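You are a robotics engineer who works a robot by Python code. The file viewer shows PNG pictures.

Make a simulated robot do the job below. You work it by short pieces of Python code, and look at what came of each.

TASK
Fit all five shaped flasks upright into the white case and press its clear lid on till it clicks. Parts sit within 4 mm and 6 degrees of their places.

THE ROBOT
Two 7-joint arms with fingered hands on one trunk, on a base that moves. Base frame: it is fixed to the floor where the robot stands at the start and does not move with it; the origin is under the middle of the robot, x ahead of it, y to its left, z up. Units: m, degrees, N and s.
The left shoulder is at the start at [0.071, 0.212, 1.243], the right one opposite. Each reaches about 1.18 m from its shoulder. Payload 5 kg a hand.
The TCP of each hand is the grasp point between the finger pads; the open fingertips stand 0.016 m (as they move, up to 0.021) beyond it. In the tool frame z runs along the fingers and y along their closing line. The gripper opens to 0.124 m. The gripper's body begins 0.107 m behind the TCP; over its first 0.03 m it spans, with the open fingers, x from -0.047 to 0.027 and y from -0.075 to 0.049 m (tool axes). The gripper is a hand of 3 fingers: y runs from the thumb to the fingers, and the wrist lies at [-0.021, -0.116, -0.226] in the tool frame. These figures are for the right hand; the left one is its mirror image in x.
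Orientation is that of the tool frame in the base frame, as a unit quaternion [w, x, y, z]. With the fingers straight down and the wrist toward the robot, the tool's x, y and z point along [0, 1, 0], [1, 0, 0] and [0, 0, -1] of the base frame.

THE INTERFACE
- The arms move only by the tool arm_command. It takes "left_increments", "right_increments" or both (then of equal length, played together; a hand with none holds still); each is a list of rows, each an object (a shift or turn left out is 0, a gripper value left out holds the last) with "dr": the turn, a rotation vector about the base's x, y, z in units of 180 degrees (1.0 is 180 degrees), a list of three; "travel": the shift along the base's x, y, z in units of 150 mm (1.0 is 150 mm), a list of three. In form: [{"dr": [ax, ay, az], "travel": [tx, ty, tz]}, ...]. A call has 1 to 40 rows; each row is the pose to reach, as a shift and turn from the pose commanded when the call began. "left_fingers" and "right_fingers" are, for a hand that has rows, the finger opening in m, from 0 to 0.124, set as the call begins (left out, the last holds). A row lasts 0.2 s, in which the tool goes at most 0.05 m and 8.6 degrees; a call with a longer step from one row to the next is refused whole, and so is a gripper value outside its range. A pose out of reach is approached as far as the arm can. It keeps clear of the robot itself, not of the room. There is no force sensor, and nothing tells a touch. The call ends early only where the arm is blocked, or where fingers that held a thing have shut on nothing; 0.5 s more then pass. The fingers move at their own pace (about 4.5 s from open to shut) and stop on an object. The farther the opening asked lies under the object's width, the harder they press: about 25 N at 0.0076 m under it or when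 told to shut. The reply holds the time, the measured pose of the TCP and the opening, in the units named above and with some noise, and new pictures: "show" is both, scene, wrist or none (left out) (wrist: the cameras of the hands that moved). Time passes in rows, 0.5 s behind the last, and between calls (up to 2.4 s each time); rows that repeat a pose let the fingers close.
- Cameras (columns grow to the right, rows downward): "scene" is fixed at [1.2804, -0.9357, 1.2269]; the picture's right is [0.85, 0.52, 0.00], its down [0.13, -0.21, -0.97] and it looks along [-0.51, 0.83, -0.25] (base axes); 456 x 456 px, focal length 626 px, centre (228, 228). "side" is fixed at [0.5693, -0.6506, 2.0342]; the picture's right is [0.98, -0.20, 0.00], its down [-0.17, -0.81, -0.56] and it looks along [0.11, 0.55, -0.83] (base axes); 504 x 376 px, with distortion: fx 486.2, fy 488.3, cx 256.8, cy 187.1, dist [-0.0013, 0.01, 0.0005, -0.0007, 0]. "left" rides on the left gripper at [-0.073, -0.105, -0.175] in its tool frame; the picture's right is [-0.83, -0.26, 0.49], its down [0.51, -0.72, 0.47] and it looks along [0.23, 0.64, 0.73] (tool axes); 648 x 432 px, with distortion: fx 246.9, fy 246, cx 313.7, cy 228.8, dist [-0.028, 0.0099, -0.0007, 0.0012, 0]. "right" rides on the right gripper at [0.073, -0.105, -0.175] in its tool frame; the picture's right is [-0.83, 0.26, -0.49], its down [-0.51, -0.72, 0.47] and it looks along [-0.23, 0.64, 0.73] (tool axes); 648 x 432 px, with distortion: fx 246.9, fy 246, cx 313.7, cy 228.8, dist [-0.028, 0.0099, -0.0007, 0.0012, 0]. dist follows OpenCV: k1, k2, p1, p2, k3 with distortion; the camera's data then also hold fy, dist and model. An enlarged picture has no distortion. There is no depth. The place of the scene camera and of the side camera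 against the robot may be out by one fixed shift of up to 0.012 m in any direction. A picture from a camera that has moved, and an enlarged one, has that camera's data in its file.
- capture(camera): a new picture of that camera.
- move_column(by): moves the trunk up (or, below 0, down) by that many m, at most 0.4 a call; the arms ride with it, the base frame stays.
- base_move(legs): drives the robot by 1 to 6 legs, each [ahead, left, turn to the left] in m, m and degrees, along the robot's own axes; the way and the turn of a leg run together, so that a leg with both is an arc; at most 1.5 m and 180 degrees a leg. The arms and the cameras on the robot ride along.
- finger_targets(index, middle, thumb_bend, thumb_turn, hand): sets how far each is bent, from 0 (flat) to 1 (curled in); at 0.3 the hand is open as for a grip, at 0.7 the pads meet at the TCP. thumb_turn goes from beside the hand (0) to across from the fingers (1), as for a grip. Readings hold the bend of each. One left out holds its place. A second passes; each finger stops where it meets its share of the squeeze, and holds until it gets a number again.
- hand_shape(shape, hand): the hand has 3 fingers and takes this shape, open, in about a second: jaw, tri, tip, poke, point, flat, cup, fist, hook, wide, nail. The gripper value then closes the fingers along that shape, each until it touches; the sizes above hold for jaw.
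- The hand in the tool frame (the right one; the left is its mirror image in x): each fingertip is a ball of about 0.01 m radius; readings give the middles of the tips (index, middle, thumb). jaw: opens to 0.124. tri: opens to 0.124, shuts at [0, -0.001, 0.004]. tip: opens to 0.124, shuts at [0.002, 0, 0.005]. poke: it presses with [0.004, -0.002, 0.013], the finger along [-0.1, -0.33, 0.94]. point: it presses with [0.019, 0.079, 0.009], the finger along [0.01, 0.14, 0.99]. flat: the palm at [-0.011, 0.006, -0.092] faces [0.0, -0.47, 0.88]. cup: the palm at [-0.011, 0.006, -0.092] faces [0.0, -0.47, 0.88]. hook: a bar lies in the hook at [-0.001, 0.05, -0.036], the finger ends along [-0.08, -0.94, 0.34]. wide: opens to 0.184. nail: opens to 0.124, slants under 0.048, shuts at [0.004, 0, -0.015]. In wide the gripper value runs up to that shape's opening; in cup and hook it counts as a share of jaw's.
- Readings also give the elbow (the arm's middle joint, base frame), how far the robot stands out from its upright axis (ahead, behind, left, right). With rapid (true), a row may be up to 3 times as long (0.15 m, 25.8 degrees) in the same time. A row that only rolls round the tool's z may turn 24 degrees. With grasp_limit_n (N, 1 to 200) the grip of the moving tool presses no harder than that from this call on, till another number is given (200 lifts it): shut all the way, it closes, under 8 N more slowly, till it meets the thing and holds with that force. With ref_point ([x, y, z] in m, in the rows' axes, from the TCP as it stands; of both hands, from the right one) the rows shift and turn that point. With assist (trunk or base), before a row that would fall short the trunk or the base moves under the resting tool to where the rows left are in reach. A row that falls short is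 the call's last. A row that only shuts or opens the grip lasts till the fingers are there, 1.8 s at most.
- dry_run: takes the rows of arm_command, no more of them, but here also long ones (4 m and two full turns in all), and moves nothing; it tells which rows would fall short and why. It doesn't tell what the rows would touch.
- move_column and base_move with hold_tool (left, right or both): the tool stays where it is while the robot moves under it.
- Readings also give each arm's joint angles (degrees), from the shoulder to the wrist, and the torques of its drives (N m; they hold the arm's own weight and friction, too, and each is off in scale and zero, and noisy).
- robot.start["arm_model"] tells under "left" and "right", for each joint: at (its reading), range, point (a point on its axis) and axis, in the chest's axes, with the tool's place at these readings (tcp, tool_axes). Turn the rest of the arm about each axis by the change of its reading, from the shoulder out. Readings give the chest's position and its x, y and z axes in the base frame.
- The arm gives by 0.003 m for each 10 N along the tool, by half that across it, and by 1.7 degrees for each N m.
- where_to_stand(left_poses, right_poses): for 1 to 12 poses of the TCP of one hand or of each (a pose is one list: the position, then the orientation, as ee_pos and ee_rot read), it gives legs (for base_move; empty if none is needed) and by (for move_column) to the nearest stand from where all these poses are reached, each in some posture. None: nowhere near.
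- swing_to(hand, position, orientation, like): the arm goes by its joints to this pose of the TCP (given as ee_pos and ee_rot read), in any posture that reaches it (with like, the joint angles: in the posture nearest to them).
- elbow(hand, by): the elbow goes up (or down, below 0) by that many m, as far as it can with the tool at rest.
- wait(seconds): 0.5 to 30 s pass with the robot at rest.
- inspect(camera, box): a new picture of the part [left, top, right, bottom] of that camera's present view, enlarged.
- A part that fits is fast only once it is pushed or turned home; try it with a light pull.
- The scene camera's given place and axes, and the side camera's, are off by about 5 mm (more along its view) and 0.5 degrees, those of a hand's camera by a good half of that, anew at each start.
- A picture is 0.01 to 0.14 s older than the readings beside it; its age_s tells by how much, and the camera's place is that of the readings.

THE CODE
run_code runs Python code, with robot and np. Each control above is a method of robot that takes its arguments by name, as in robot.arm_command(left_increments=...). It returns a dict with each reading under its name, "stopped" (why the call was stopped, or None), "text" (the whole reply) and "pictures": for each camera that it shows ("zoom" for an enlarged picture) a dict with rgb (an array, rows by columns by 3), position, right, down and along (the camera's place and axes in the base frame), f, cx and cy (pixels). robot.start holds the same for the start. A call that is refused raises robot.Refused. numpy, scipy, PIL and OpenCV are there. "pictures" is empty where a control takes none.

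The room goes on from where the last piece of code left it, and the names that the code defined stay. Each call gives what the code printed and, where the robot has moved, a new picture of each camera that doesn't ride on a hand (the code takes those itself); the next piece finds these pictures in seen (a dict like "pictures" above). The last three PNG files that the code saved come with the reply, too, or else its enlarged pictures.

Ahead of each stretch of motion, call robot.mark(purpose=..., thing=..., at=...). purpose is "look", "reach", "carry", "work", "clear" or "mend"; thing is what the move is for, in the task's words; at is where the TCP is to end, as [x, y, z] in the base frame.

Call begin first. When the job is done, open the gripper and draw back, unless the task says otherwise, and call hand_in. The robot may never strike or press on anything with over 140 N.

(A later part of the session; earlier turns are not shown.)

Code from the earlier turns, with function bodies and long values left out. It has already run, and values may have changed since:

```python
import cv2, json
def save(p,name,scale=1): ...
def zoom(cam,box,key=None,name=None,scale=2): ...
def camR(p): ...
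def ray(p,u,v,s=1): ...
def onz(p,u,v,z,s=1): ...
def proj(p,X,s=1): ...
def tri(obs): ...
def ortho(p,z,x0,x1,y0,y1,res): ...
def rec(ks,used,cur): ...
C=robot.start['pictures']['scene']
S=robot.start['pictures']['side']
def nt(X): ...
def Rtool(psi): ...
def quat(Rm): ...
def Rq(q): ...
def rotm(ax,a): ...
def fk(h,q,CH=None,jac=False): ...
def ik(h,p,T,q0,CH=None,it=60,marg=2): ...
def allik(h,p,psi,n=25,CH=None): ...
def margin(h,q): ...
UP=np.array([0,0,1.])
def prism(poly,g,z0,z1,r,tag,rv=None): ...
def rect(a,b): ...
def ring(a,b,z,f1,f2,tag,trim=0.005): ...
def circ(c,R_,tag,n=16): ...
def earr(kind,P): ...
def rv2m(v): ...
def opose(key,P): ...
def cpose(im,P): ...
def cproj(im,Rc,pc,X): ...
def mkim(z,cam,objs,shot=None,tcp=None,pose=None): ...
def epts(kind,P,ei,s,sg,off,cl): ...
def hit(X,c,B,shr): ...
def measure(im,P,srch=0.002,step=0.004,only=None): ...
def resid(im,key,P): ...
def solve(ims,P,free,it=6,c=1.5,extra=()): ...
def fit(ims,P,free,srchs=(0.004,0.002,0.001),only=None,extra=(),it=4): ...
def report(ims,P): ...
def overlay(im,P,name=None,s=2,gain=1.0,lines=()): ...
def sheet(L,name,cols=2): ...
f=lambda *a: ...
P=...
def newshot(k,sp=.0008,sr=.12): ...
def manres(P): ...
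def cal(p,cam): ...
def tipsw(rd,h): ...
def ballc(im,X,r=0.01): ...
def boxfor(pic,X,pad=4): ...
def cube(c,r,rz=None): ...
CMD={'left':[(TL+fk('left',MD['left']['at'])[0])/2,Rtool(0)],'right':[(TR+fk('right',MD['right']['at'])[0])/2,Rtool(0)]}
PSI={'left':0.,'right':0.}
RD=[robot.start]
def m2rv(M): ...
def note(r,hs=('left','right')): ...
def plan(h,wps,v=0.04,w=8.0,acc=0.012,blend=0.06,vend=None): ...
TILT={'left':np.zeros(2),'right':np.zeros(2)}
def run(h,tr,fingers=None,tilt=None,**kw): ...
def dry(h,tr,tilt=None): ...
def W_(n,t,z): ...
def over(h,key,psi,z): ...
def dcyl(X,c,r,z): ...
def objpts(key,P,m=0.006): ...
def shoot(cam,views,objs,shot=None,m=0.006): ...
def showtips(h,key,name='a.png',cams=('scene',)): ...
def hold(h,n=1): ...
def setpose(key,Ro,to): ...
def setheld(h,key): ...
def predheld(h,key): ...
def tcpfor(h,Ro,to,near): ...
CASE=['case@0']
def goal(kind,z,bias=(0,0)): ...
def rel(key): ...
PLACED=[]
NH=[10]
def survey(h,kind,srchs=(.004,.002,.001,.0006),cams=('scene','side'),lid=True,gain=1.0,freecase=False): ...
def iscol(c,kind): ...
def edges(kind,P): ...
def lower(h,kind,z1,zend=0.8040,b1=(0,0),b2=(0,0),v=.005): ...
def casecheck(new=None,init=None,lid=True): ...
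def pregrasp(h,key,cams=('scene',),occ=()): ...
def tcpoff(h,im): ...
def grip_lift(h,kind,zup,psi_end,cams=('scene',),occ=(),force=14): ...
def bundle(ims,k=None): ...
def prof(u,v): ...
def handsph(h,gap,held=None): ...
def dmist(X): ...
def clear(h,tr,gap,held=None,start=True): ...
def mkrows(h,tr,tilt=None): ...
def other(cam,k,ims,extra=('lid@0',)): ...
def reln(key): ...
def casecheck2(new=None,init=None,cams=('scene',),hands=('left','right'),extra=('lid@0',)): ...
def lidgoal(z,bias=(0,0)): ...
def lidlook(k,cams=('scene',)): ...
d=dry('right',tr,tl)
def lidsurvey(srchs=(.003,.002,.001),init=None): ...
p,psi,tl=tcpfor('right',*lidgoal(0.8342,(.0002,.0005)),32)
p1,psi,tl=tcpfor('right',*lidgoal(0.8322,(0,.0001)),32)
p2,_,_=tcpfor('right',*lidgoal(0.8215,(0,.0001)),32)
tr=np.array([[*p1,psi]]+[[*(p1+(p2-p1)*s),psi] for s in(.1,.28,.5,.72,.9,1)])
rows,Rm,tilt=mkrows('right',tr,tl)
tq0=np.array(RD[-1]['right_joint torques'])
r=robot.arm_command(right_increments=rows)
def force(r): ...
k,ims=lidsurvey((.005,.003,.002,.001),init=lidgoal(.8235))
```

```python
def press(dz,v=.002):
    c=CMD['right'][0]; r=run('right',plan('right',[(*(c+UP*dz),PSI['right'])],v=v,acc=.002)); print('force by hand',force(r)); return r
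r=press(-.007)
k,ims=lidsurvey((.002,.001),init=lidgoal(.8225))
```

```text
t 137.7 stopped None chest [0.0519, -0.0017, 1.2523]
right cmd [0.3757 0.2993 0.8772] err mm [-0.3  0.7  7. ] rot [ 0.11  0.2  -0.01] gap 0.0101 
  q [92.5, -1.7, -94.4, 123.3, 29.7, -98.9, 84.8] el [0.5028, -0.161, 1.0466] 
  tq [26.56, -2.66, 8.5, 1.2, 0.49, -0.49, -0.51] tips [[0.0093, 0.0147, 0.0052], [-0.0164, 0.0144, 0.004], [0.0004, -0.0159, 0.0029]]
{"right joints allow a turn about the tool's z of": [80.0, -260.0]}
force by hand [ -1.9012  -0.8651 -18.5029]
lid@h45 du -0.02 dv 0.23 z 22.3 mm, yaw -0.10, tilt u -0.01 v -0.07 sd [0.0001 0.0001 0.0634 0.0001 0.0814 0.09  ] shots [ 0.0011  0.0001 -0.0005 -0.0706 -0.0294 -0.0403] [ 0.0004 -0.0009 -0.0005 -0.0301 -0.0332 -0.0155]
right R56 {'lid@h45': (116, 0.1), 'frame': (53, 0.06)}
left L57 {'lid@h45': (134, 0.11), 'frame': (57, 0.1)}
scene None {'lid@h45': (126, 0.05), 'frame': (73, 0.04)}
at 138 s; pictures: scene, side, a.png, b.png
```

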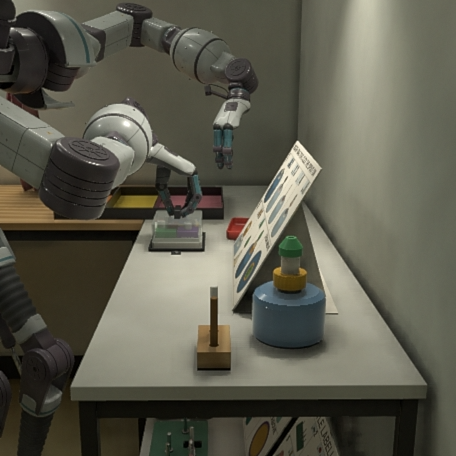

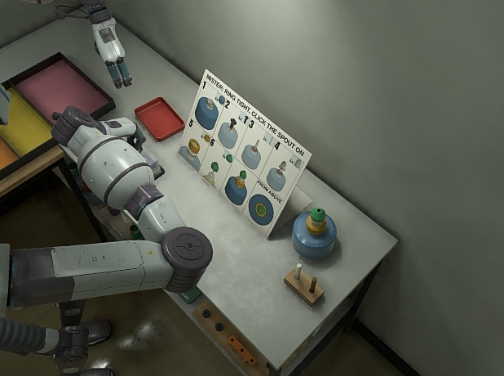

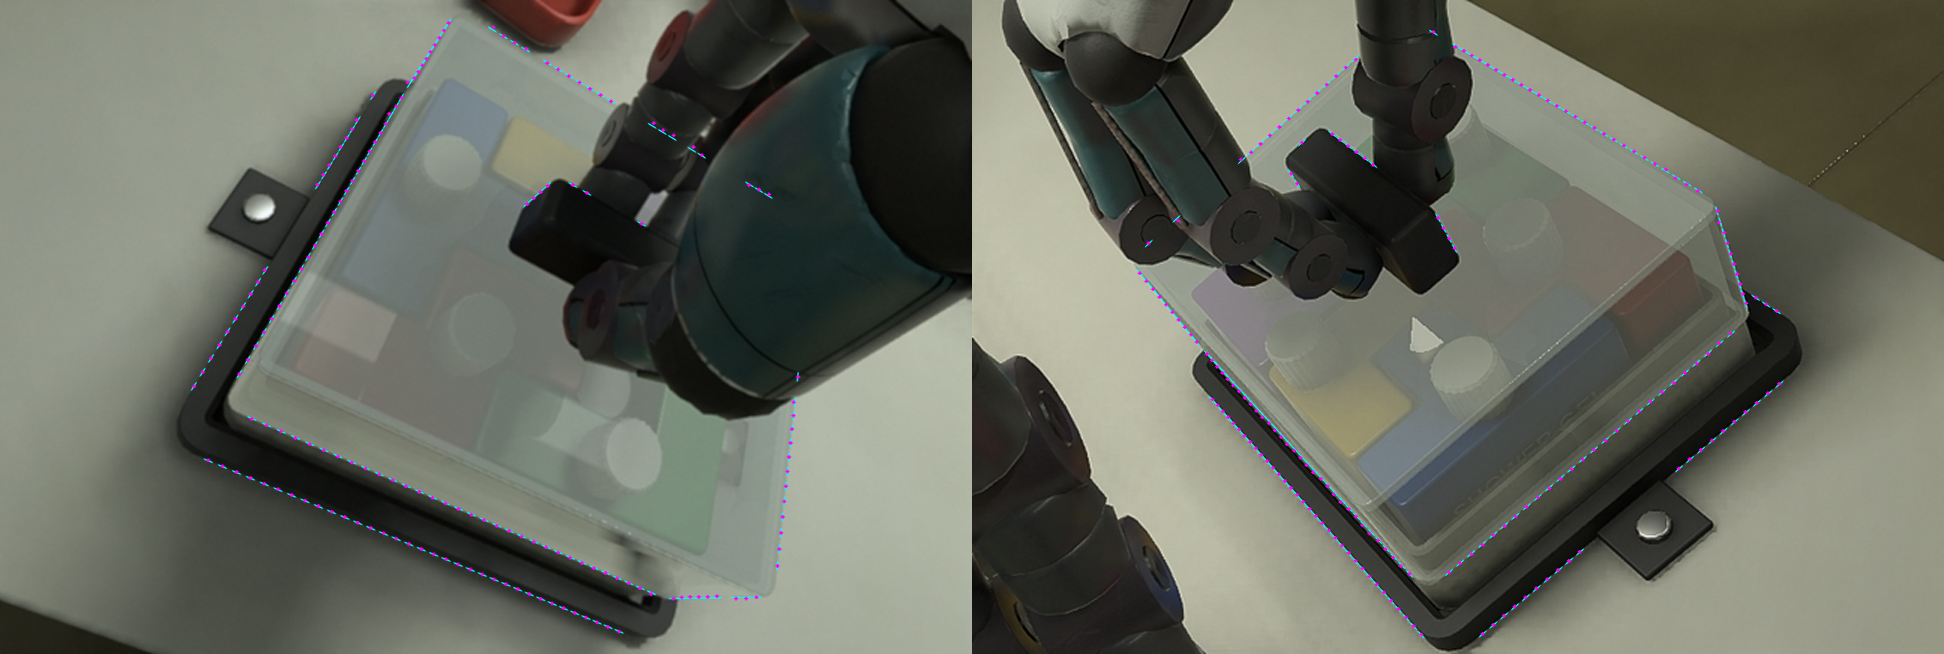

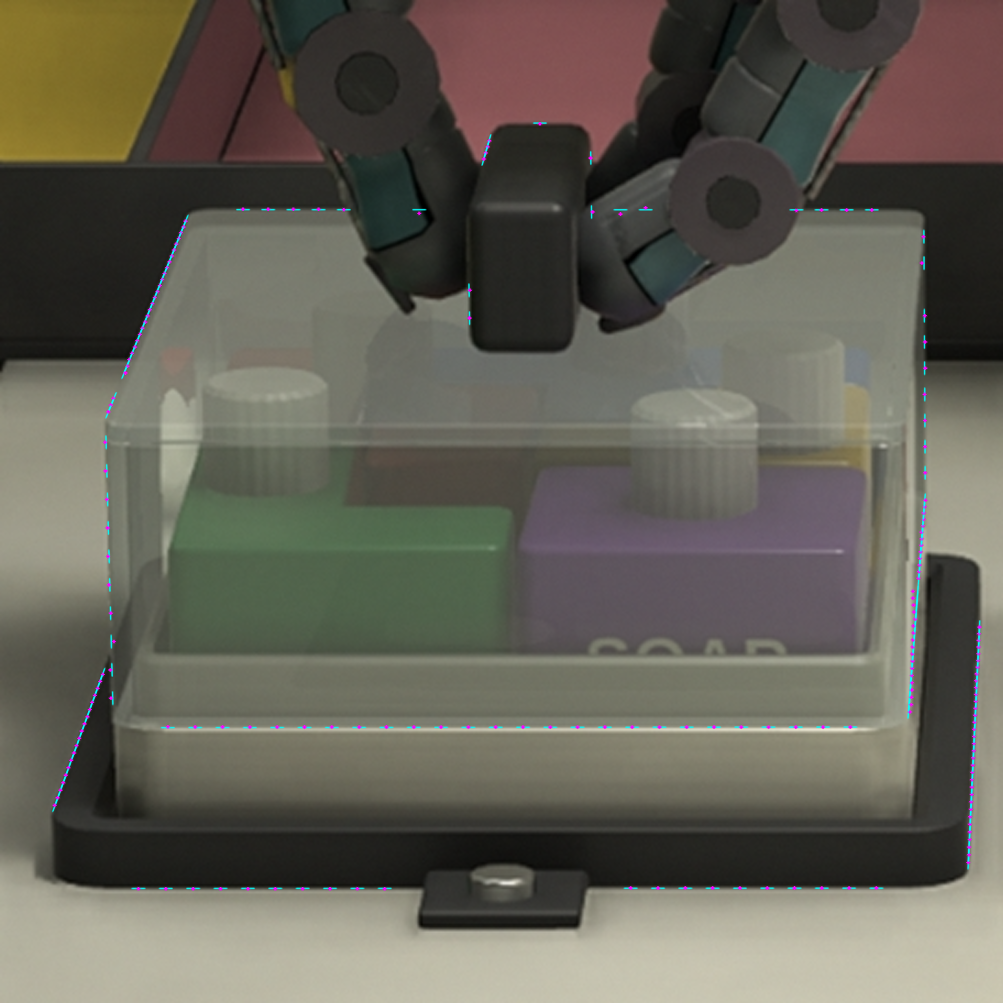

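```python
za=zoom('scene',[144,212,212,260],'seat0')
r=press(-.004)
k,ims=lidsurvey((.002,.001),init=lidgoal(.8222))
zseat=0.8842
r=press(zseat+.0045-CMD['right'][0][2],v=.003)
k,ims=lidsurvey((.003,.002,.001),init=lidgoal(.825))
zb=zoom('scene',[144,212,212,260],'pull0')
sheet([cv2.resize(np.asarray(z['rgb']).astype('uint8'),None,fx=2,fy=2,interpolation=cv2.INTER_CUBIC) for z in(za,zb)],'b.png')
```

```text
t 138.5 stopped None chest [0.0528, -0.0022, 1.2523]
right cmd [0.3757 0.2993 0.8732] err mm [-0.5  0.4 10.9] rot [ 0.22  0.4  -0.01] gap 0.01 
  q [92.4, -1.7, -94.4, 123.3, 29.6, -98.9, 84.8] el [0.5035, -0.1639, 1.0436] 
  tq [24.4, -1.21, 4.35, -0.24, 1.25, -0.69, -0.69] tips [[0.0093, 0.0152, 0.005], [-0.0145, 0.0149, 0.0047], [0.0, -0.0157, 0.0027]]
{"right joints allow a turn about the tool's z of": [80.0, -260.0]}
force by hand [ -2.1595  -0.8612 -26.5594]
lid@h46 du -0.00 dv 0.21 z 22.3 mm, yaw -0.11, tilt u 0.01 v -0.04 sd [0.0001 0.0001 0.0635 0.0001 0.0815 0.0905] shots [ 0.0011  0.     -0.0004 -0.0742 -0.0265 -0.0502] [ 0.0002  0.0005 -0.0003  0.0461 -0.0542  0.0264]
right R58 {'lid@h46': (115, 0.1), 'frame': (53, 0.08)}
left L59 {'lid@h46': (134, 0.09), 'frame': (57, 0.21)}
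scene None {'lid@h46': (126, 0.06), 'frame': (74, 0.03)}
t 140.3 stopped None chest [0.0536, 0.0004, 1.2517]
right cmd [0.3757 0.2993 0.8887] err mm [ 1.4 -0.2 -1.5] rot [-0.15  0.21 -0.11] gap 0.0092 
  q [92.5, -1.8, -94.1, 123.5, 29.6, -99.6, 84.6] el [0.5049, -0.1608, 1.0479] 
  tq [35.24, -8.0, 20.33, 5.69, -2.23, 0.44, -0.13] tips [[0.0093, 0.0152, 0.005], [-0.0152, 0.0156, 0.0044], [0.0, -0.0152, 0.004]]
{"right joints allow a turn about the tool's z of": [80.0, -260.0]}
force by hand [-0.8814 -0.176   7.1014]
lid@h47 du 0.35 dv 0.06 z 22.9 mm, yaw 0.49, tilt u 0.52 v 0.19 sd [0.0001 0.0001 0.0658 0.0001 0.0811 0.0906] shots [-0.0009 -0.0002 -0.0003  0.0267  0.0225 -0.0228] [ 0.0006 -0.0009 -0.001   0.0823  0.0082  0.0316]
right R60 {'lid@h47': (113, 0.08), 'frame': (53, 0.08)}
left L61 {'lid@h47': (136, 0.1), 'frame': (57, 0.07)}
scene None {'lid@h47': (135, 0.13), 'frame': (76, 0.03)}
at 140 s; pictures: scene, side, a.png, b.png
```

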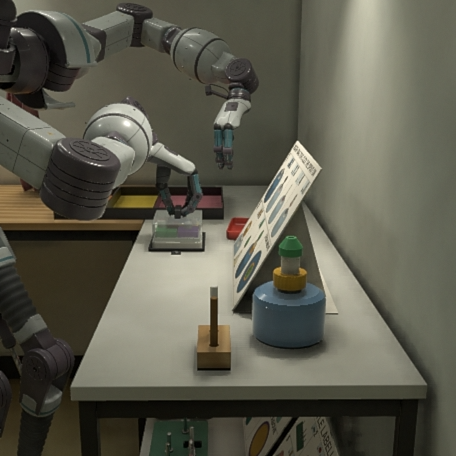

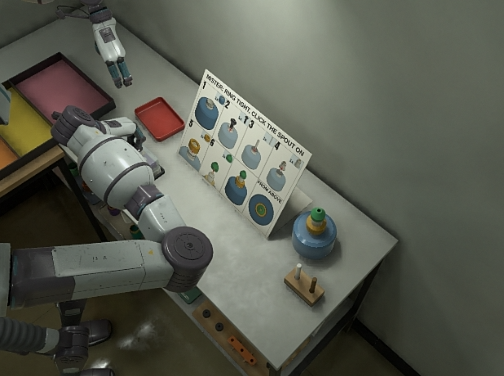

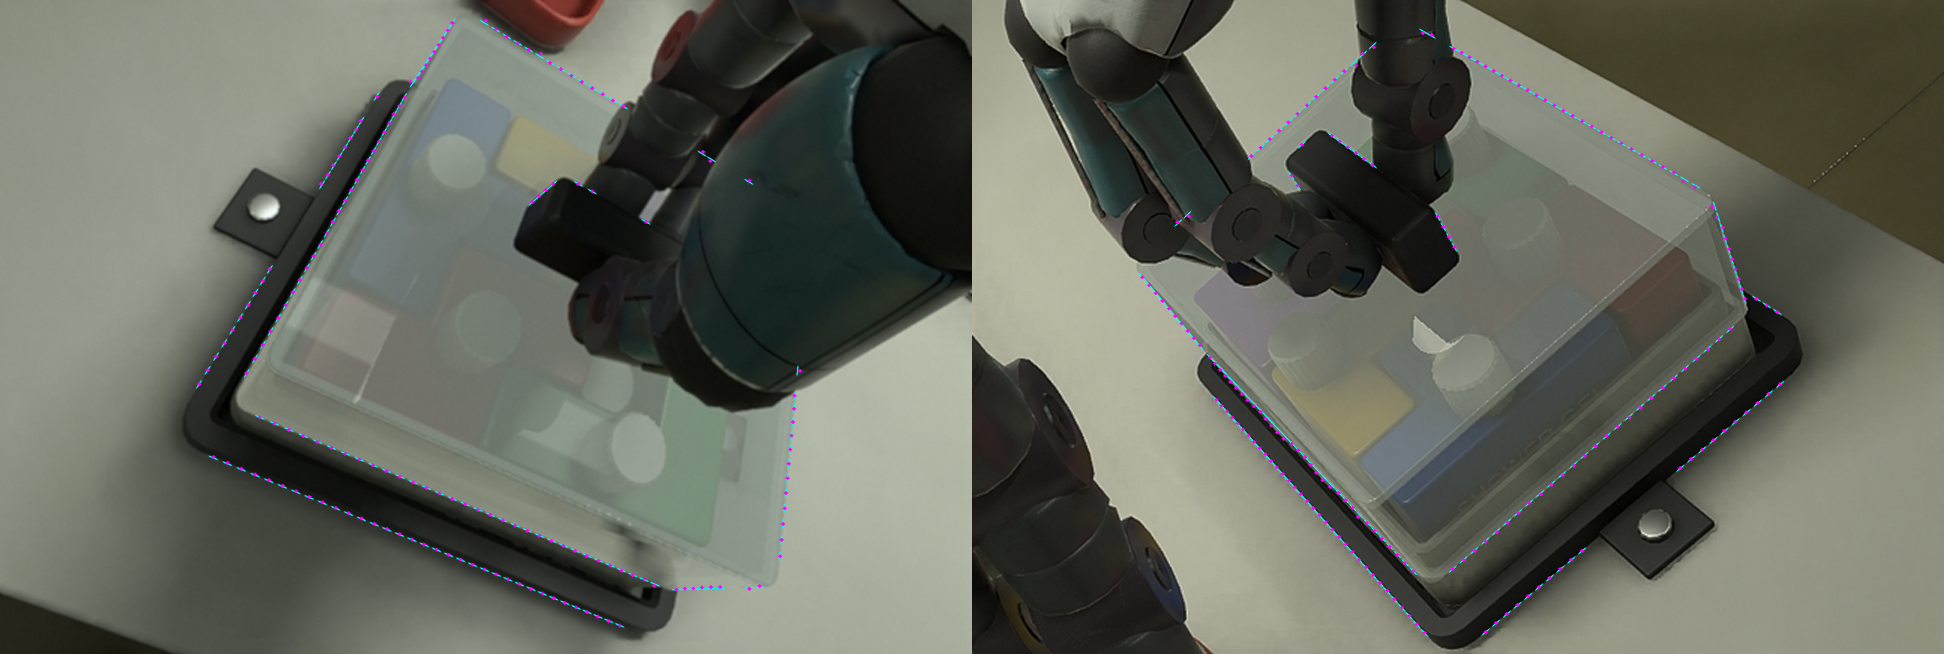

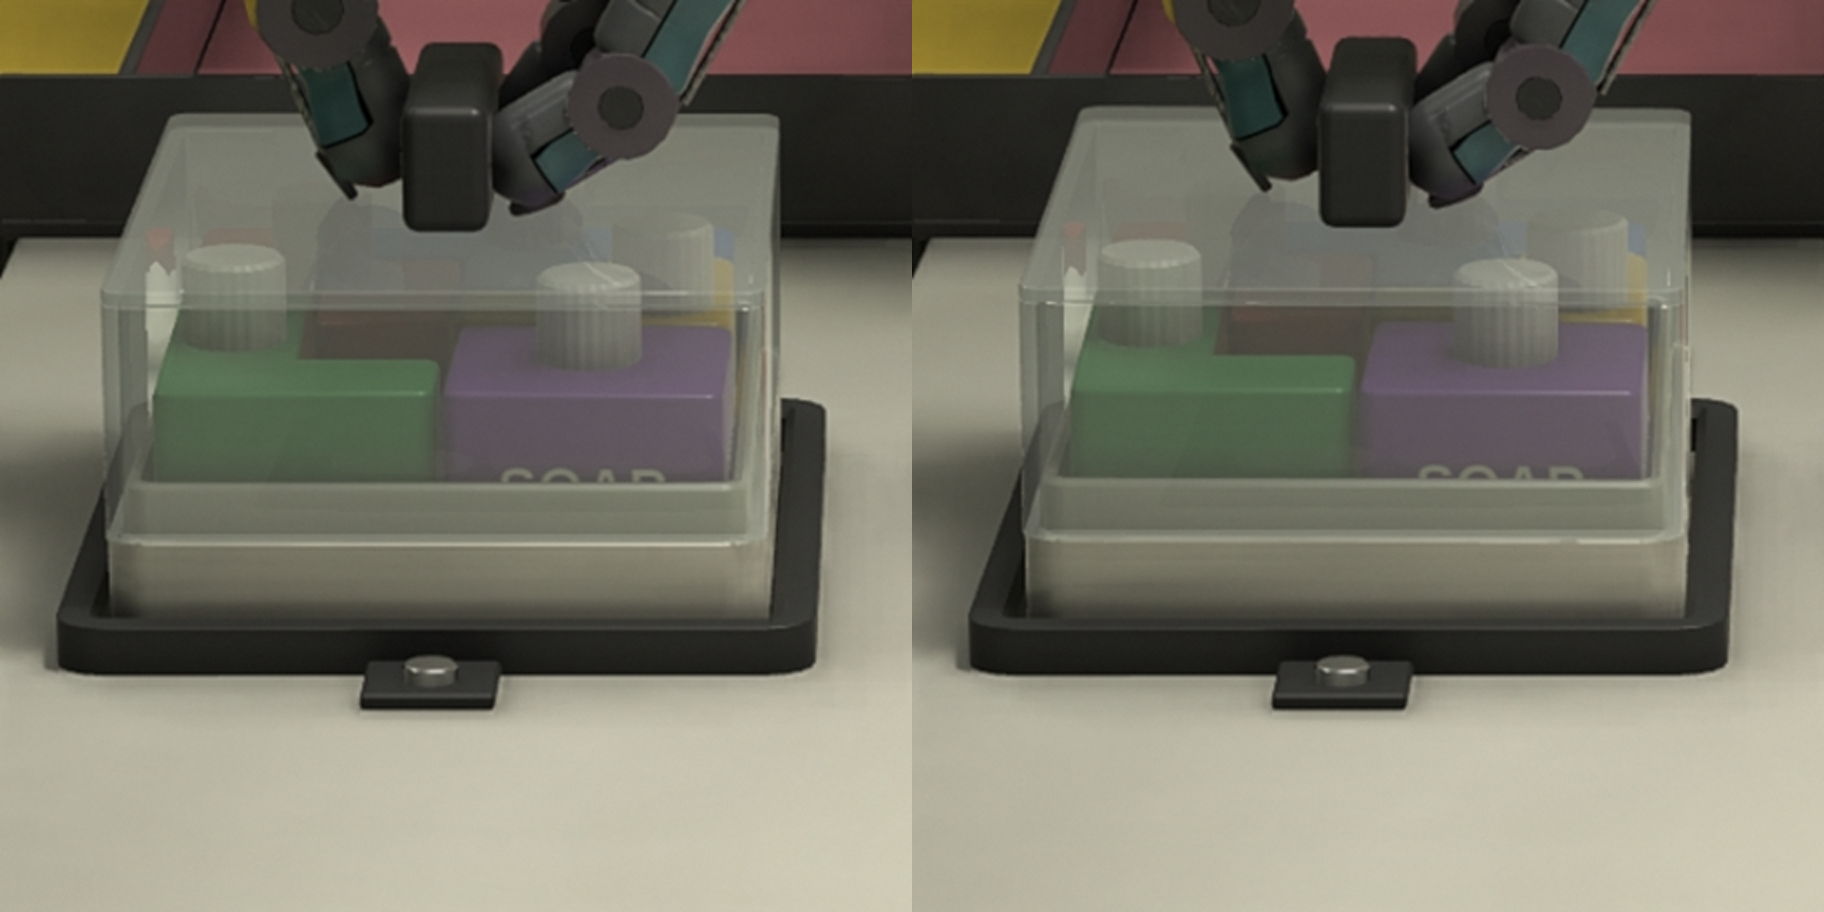

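```python
r=press(0.8835-CMD['right'][0][2],v=.002)
c=CMD['right'][0]; pk=W_(.47,-.20,1.0)
tr=plan('right',[(*(c+UP*.06),PSI['right']),(*pk,40)],blend=.03,v=.035,acc=.008); d=dry('right',tr,(0,0)); cl=clear('right',tr,.124); print(len(tr),d[:100],cl)
assert d.startswith('every')
robot.mark(purpose='clear',thing='clear lid',at=pk.tolist())
r=run('right',np.array([[*(c+UP*.001),PSI['right']],[*(c+UP*.0015),PSI['right']]]),fingers=0.04)
print(r['right_finger_gap'])
```

```text
t 141.3 stopped None chest [0.0531, 0.0001, 1.2518]
right cmd [0.3757 0.2993 0.8835] err mm [-0.7  1.   0.9] rot [ 0.01  0.26 -0.11] gap 0.0092 
  q [92.3, -1.8, -94.3, 123.4, 29.3, -99.4, 84.6] el [0.5044, -0.1612, 1.0428] 
  tq [31.89, -6.91, 16.42, 4.11, -1.45, 0.07, -0.21] tips [[0.0093, 0.0152, 0.005], [-0.0152, 0.0156, 0.0044], [0.0, -0.0152, 0.004]]
{"right joints allow a turn about the tool's z of": [80.0, -260.0]}
force by hand [-1.5598  0.8588 -1.9617]
13 every row is in reach
right fingertips at the last pose, as now bent (base frame): [[0.51, 0.101, 0. {}
t 142.2 stopped None chest [0.0532, 0.0001, 1.2518]
right cmd [0.3757 0.2993 0.885 ] err mm [-0.7  1.  -0.7] rot [ 0.01  0.26 -0.11] gap 0.0144 
  q [92.3, -1.8, -94.2, 123.4, 29.4, -99.4, 84.5] el [0.5044, -0.1612, 1.0428] 
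  tq [31.9, -6.37, 16.11, 4.6, -1.16, 0.02, -0.23] tips [[0.0094, 0.0169, 0.0055], [-0.0149, 0.0181, 0.0052], [-0.0004, -0.0181, 0.003]]
{"right joints allow a turn about the tool's z of": [80.0, -260.0]}
0.0144
at 143 s; pictures: scene, side
```

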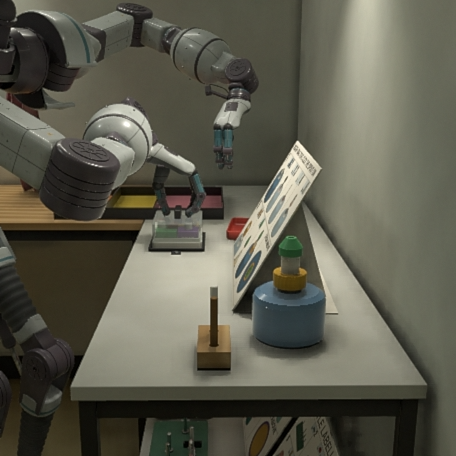

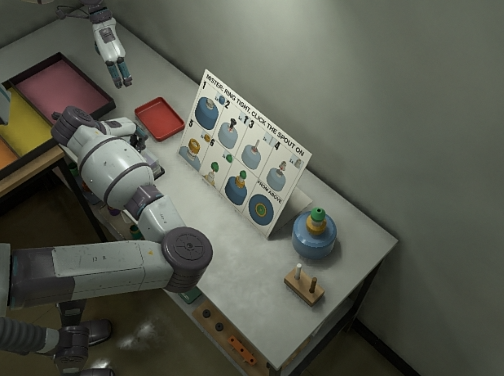

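```python
c=CMD['right'][0]; pk=W_(.47,-.24,.96)
tr=plan('right',[(*(c+UP*.06),PSI['right']),(*pk,50)],blend=.03,v=.035,acc=.008); d=dry('right',tr,(0,0)); cl=clear('right',tr,.124); cl.pop('lid',None); print(len(tr),d[:30],cl)
assert d.startswith('every') and all(v[0]>.03 for v in cl.values())
robot.mark(purpose='clear',thing='clear lid',at=pk.tolist())
r=run('right',tr,tilt=(0,0),fingers=0.124)
k=setpose('lid@hend',*lidgoal(.8223,(.0003,0))); objs=[k,'frame']
ims=shoot('left',[objs],objs,m=.003)+shoot('scene',[objs],objs,m=.002)+shoot('side',[objs],objs,m=.002)
for im in ims: im['occ']=[CASE[0]]
fit(ims,P,[ims[0]['shot']],(.003,.001),only=['frame']); sd=fit(ims,P,[k,ims[0]['shot']],(.0015,.001,.0006)); print(rel(k),sd[k]); report(ims,P)
up=lambda a,s:cv2.resize(np.asarray(a).astype('uint8'),None,fx=s,fy=s,interpolation=cv2.INTER_CUBIC)
sheet([up(ims[0]['rgb'],1.4),up(ims[2]['rgb'],1.7),up(ims[1]['rgb'],1.6)],'a.png')
S2=robot.capture(camera='side')['pictures']['side']; C2=robot.capture(camera='scene')['pictures']['scene']
sheet([up(S['rgb'],1.6),up(S2['rgb'],1.6),up(C['rgb'],1.4),up(C2['rgb'],1.4)],'b.png')
```

```text
14 every row is in reach
right fi {}
t 145.7 stopped None chest [0.0528, 0.0, 1.2523]
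right cmd [0.5253 0.0501 0.96  ] err mm [-1.  -1.1  0.1] rot [ 0.22 -0.08 -0.13] gap 0.118 
  q [99.4, 39.9, -80.4, 133.5, 53.6, -70.3, 44.6] el [0.4408, -0.4902, 1.1338] 
  tq [35.26, 1.64, 16.87, 1.97, -0.86, 1.0, -0.09] tips [[0.0082, 0.0701, 0.0046], [-0.015, 0.0731, 0.0045], [0.0003, -0.0729, 0.0019]]
{"right joints allow a turn about the tool's z of": [110.0, -220.0]}
lid@hend du 0.51 dv 0.15 z 22.3 mm, yaw 0.17, tilt u 0.03 v -0.02 [0.0001 0.0001 0.0611 0.0001 0.0736 0.077 ]
left L62 {'lid@hend': (157, 0.05), 'frame': (57, 0.09)}
scene None {'lid@hend': (141, 0.07), 'frame': (76, 0.03)}
side None {'lid@hend': (131, 0.15), 'frame': (22, 0.08)}
at 152 s; pictures: scene, side, a.png, b.png
```

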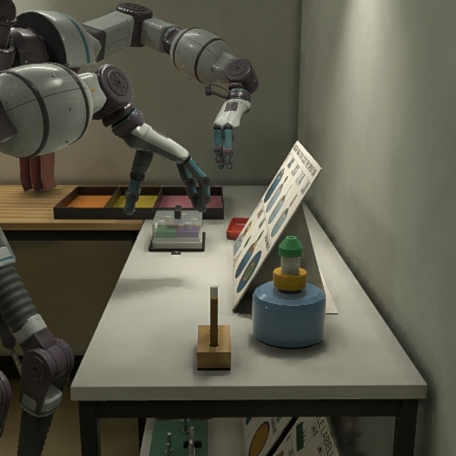

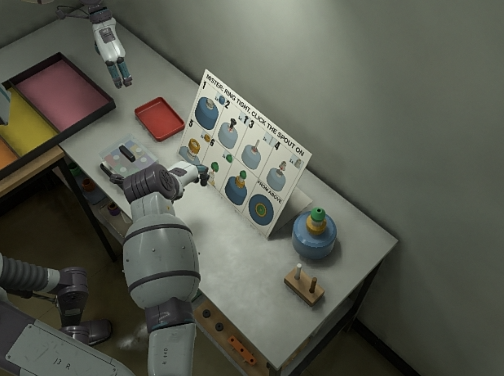

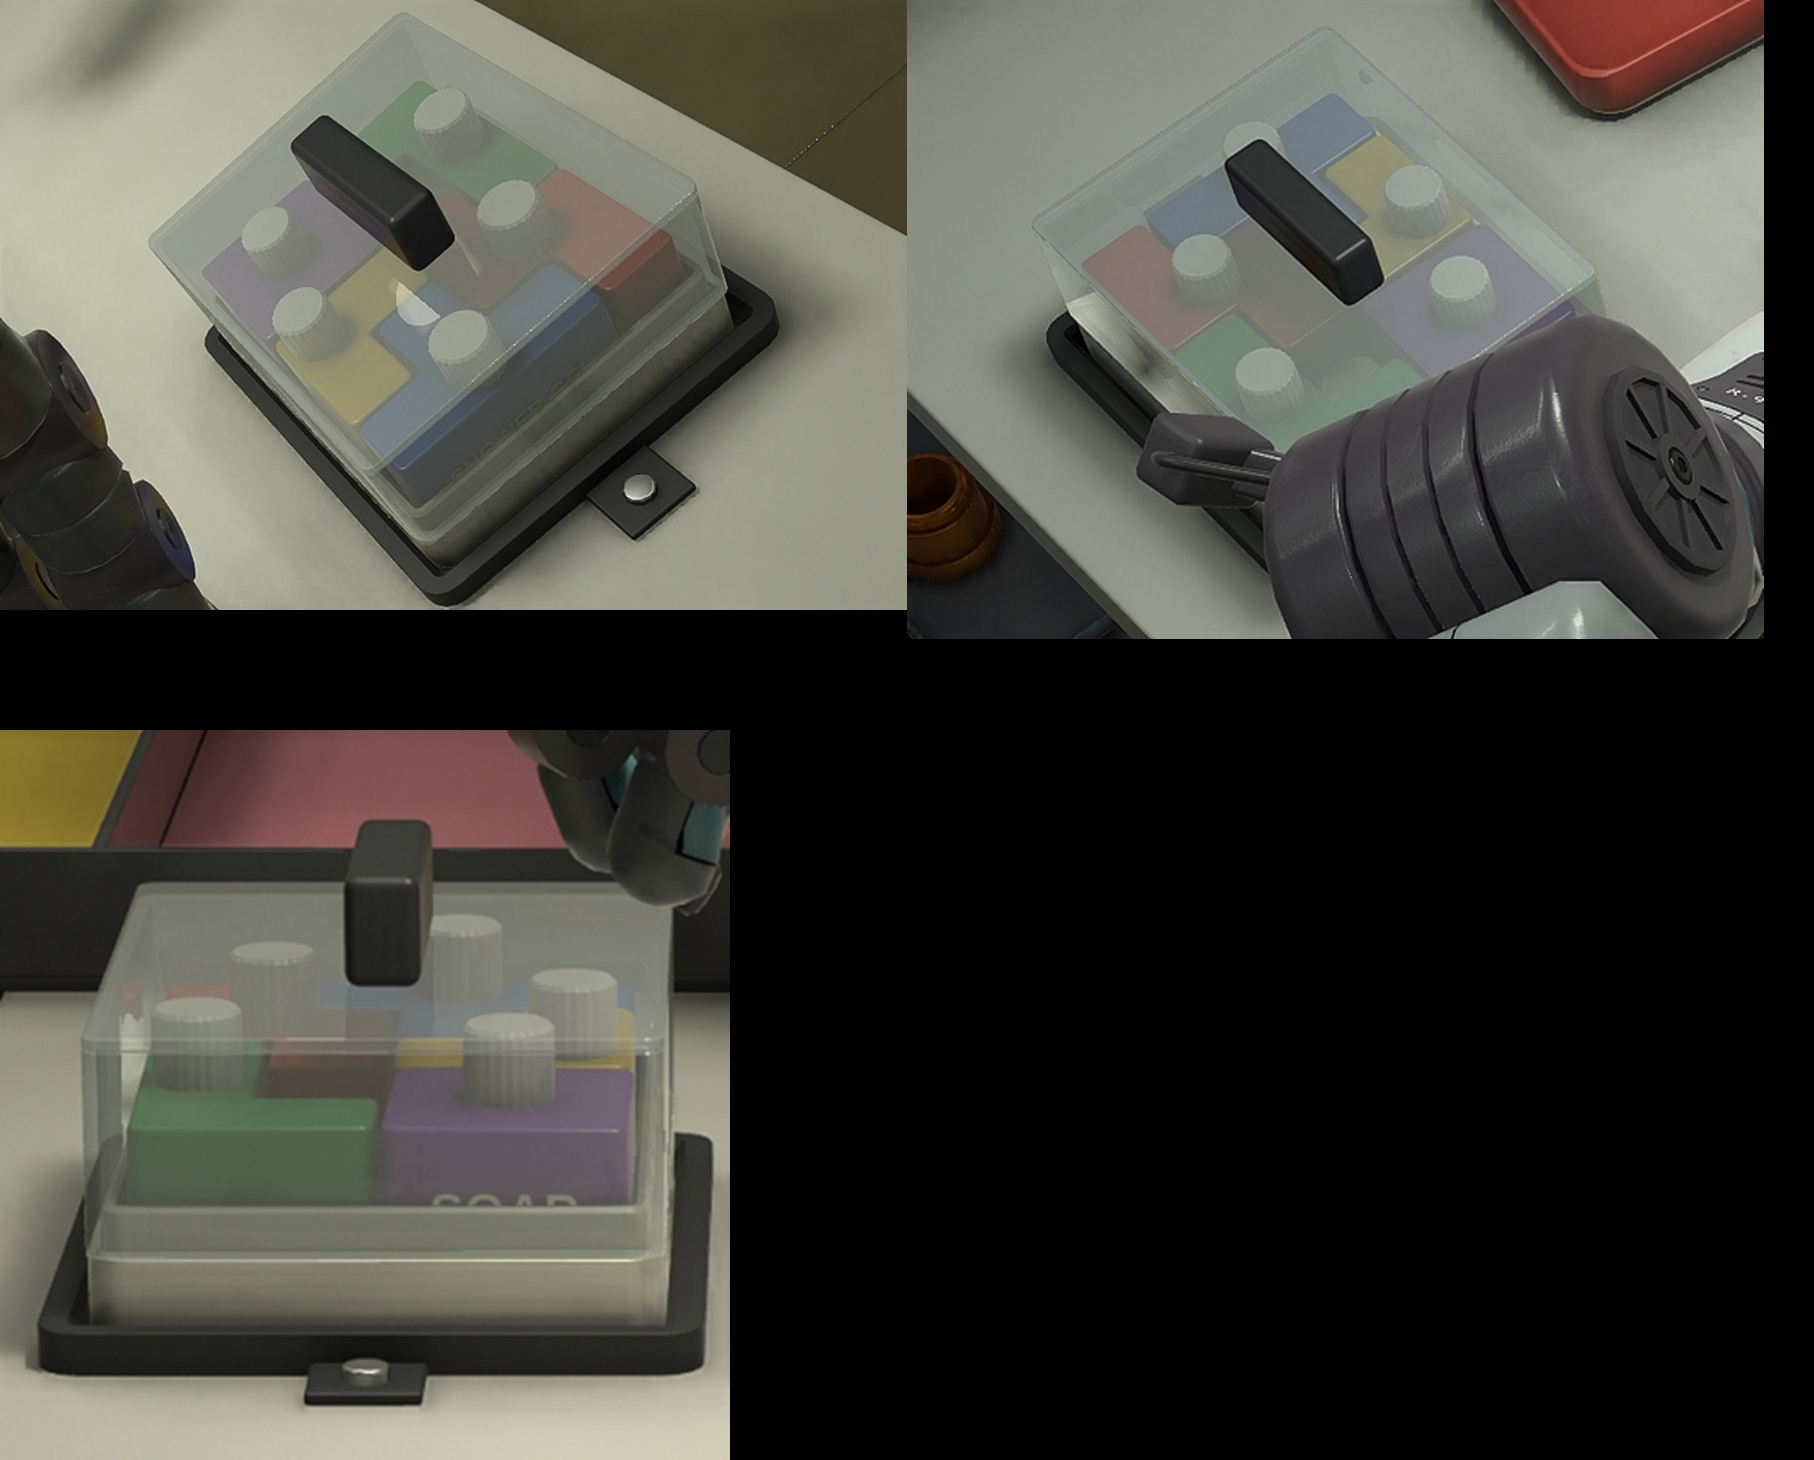

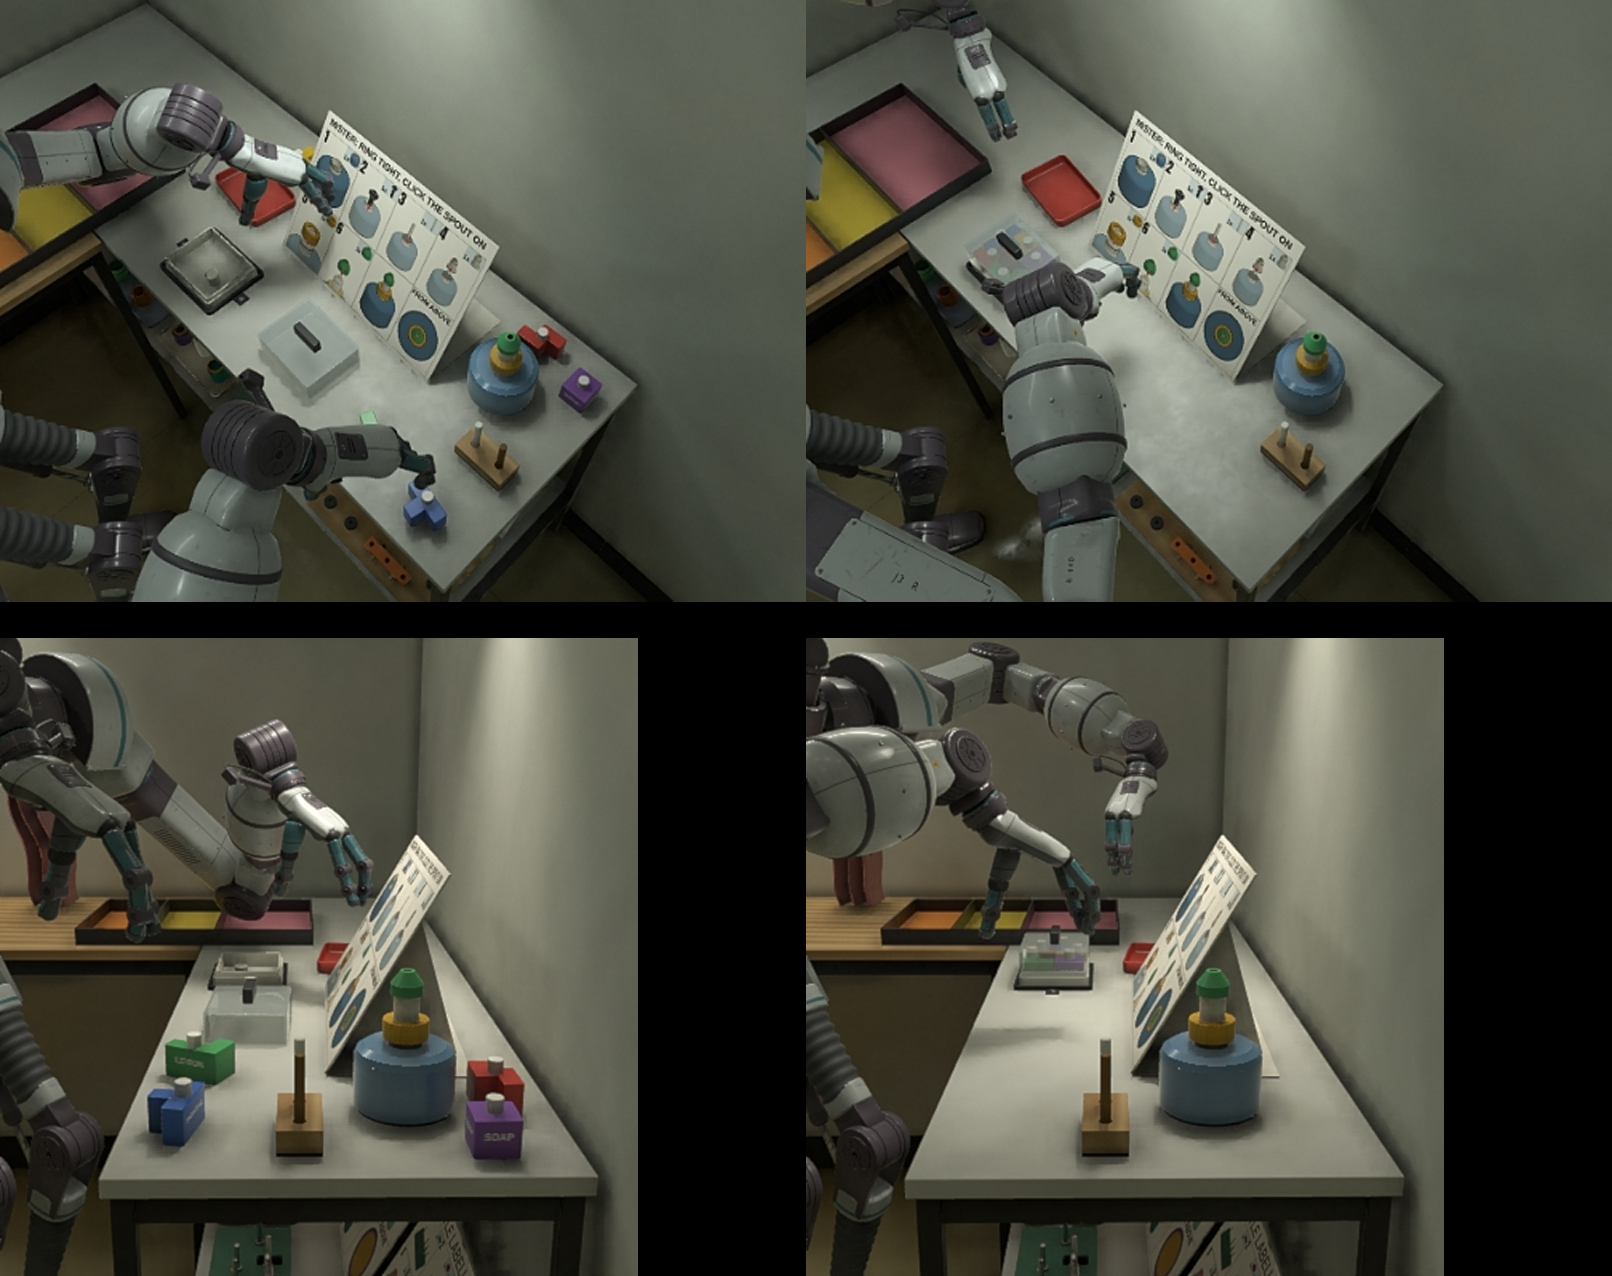

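Request:
hand_in()

```text
Handed in.
```

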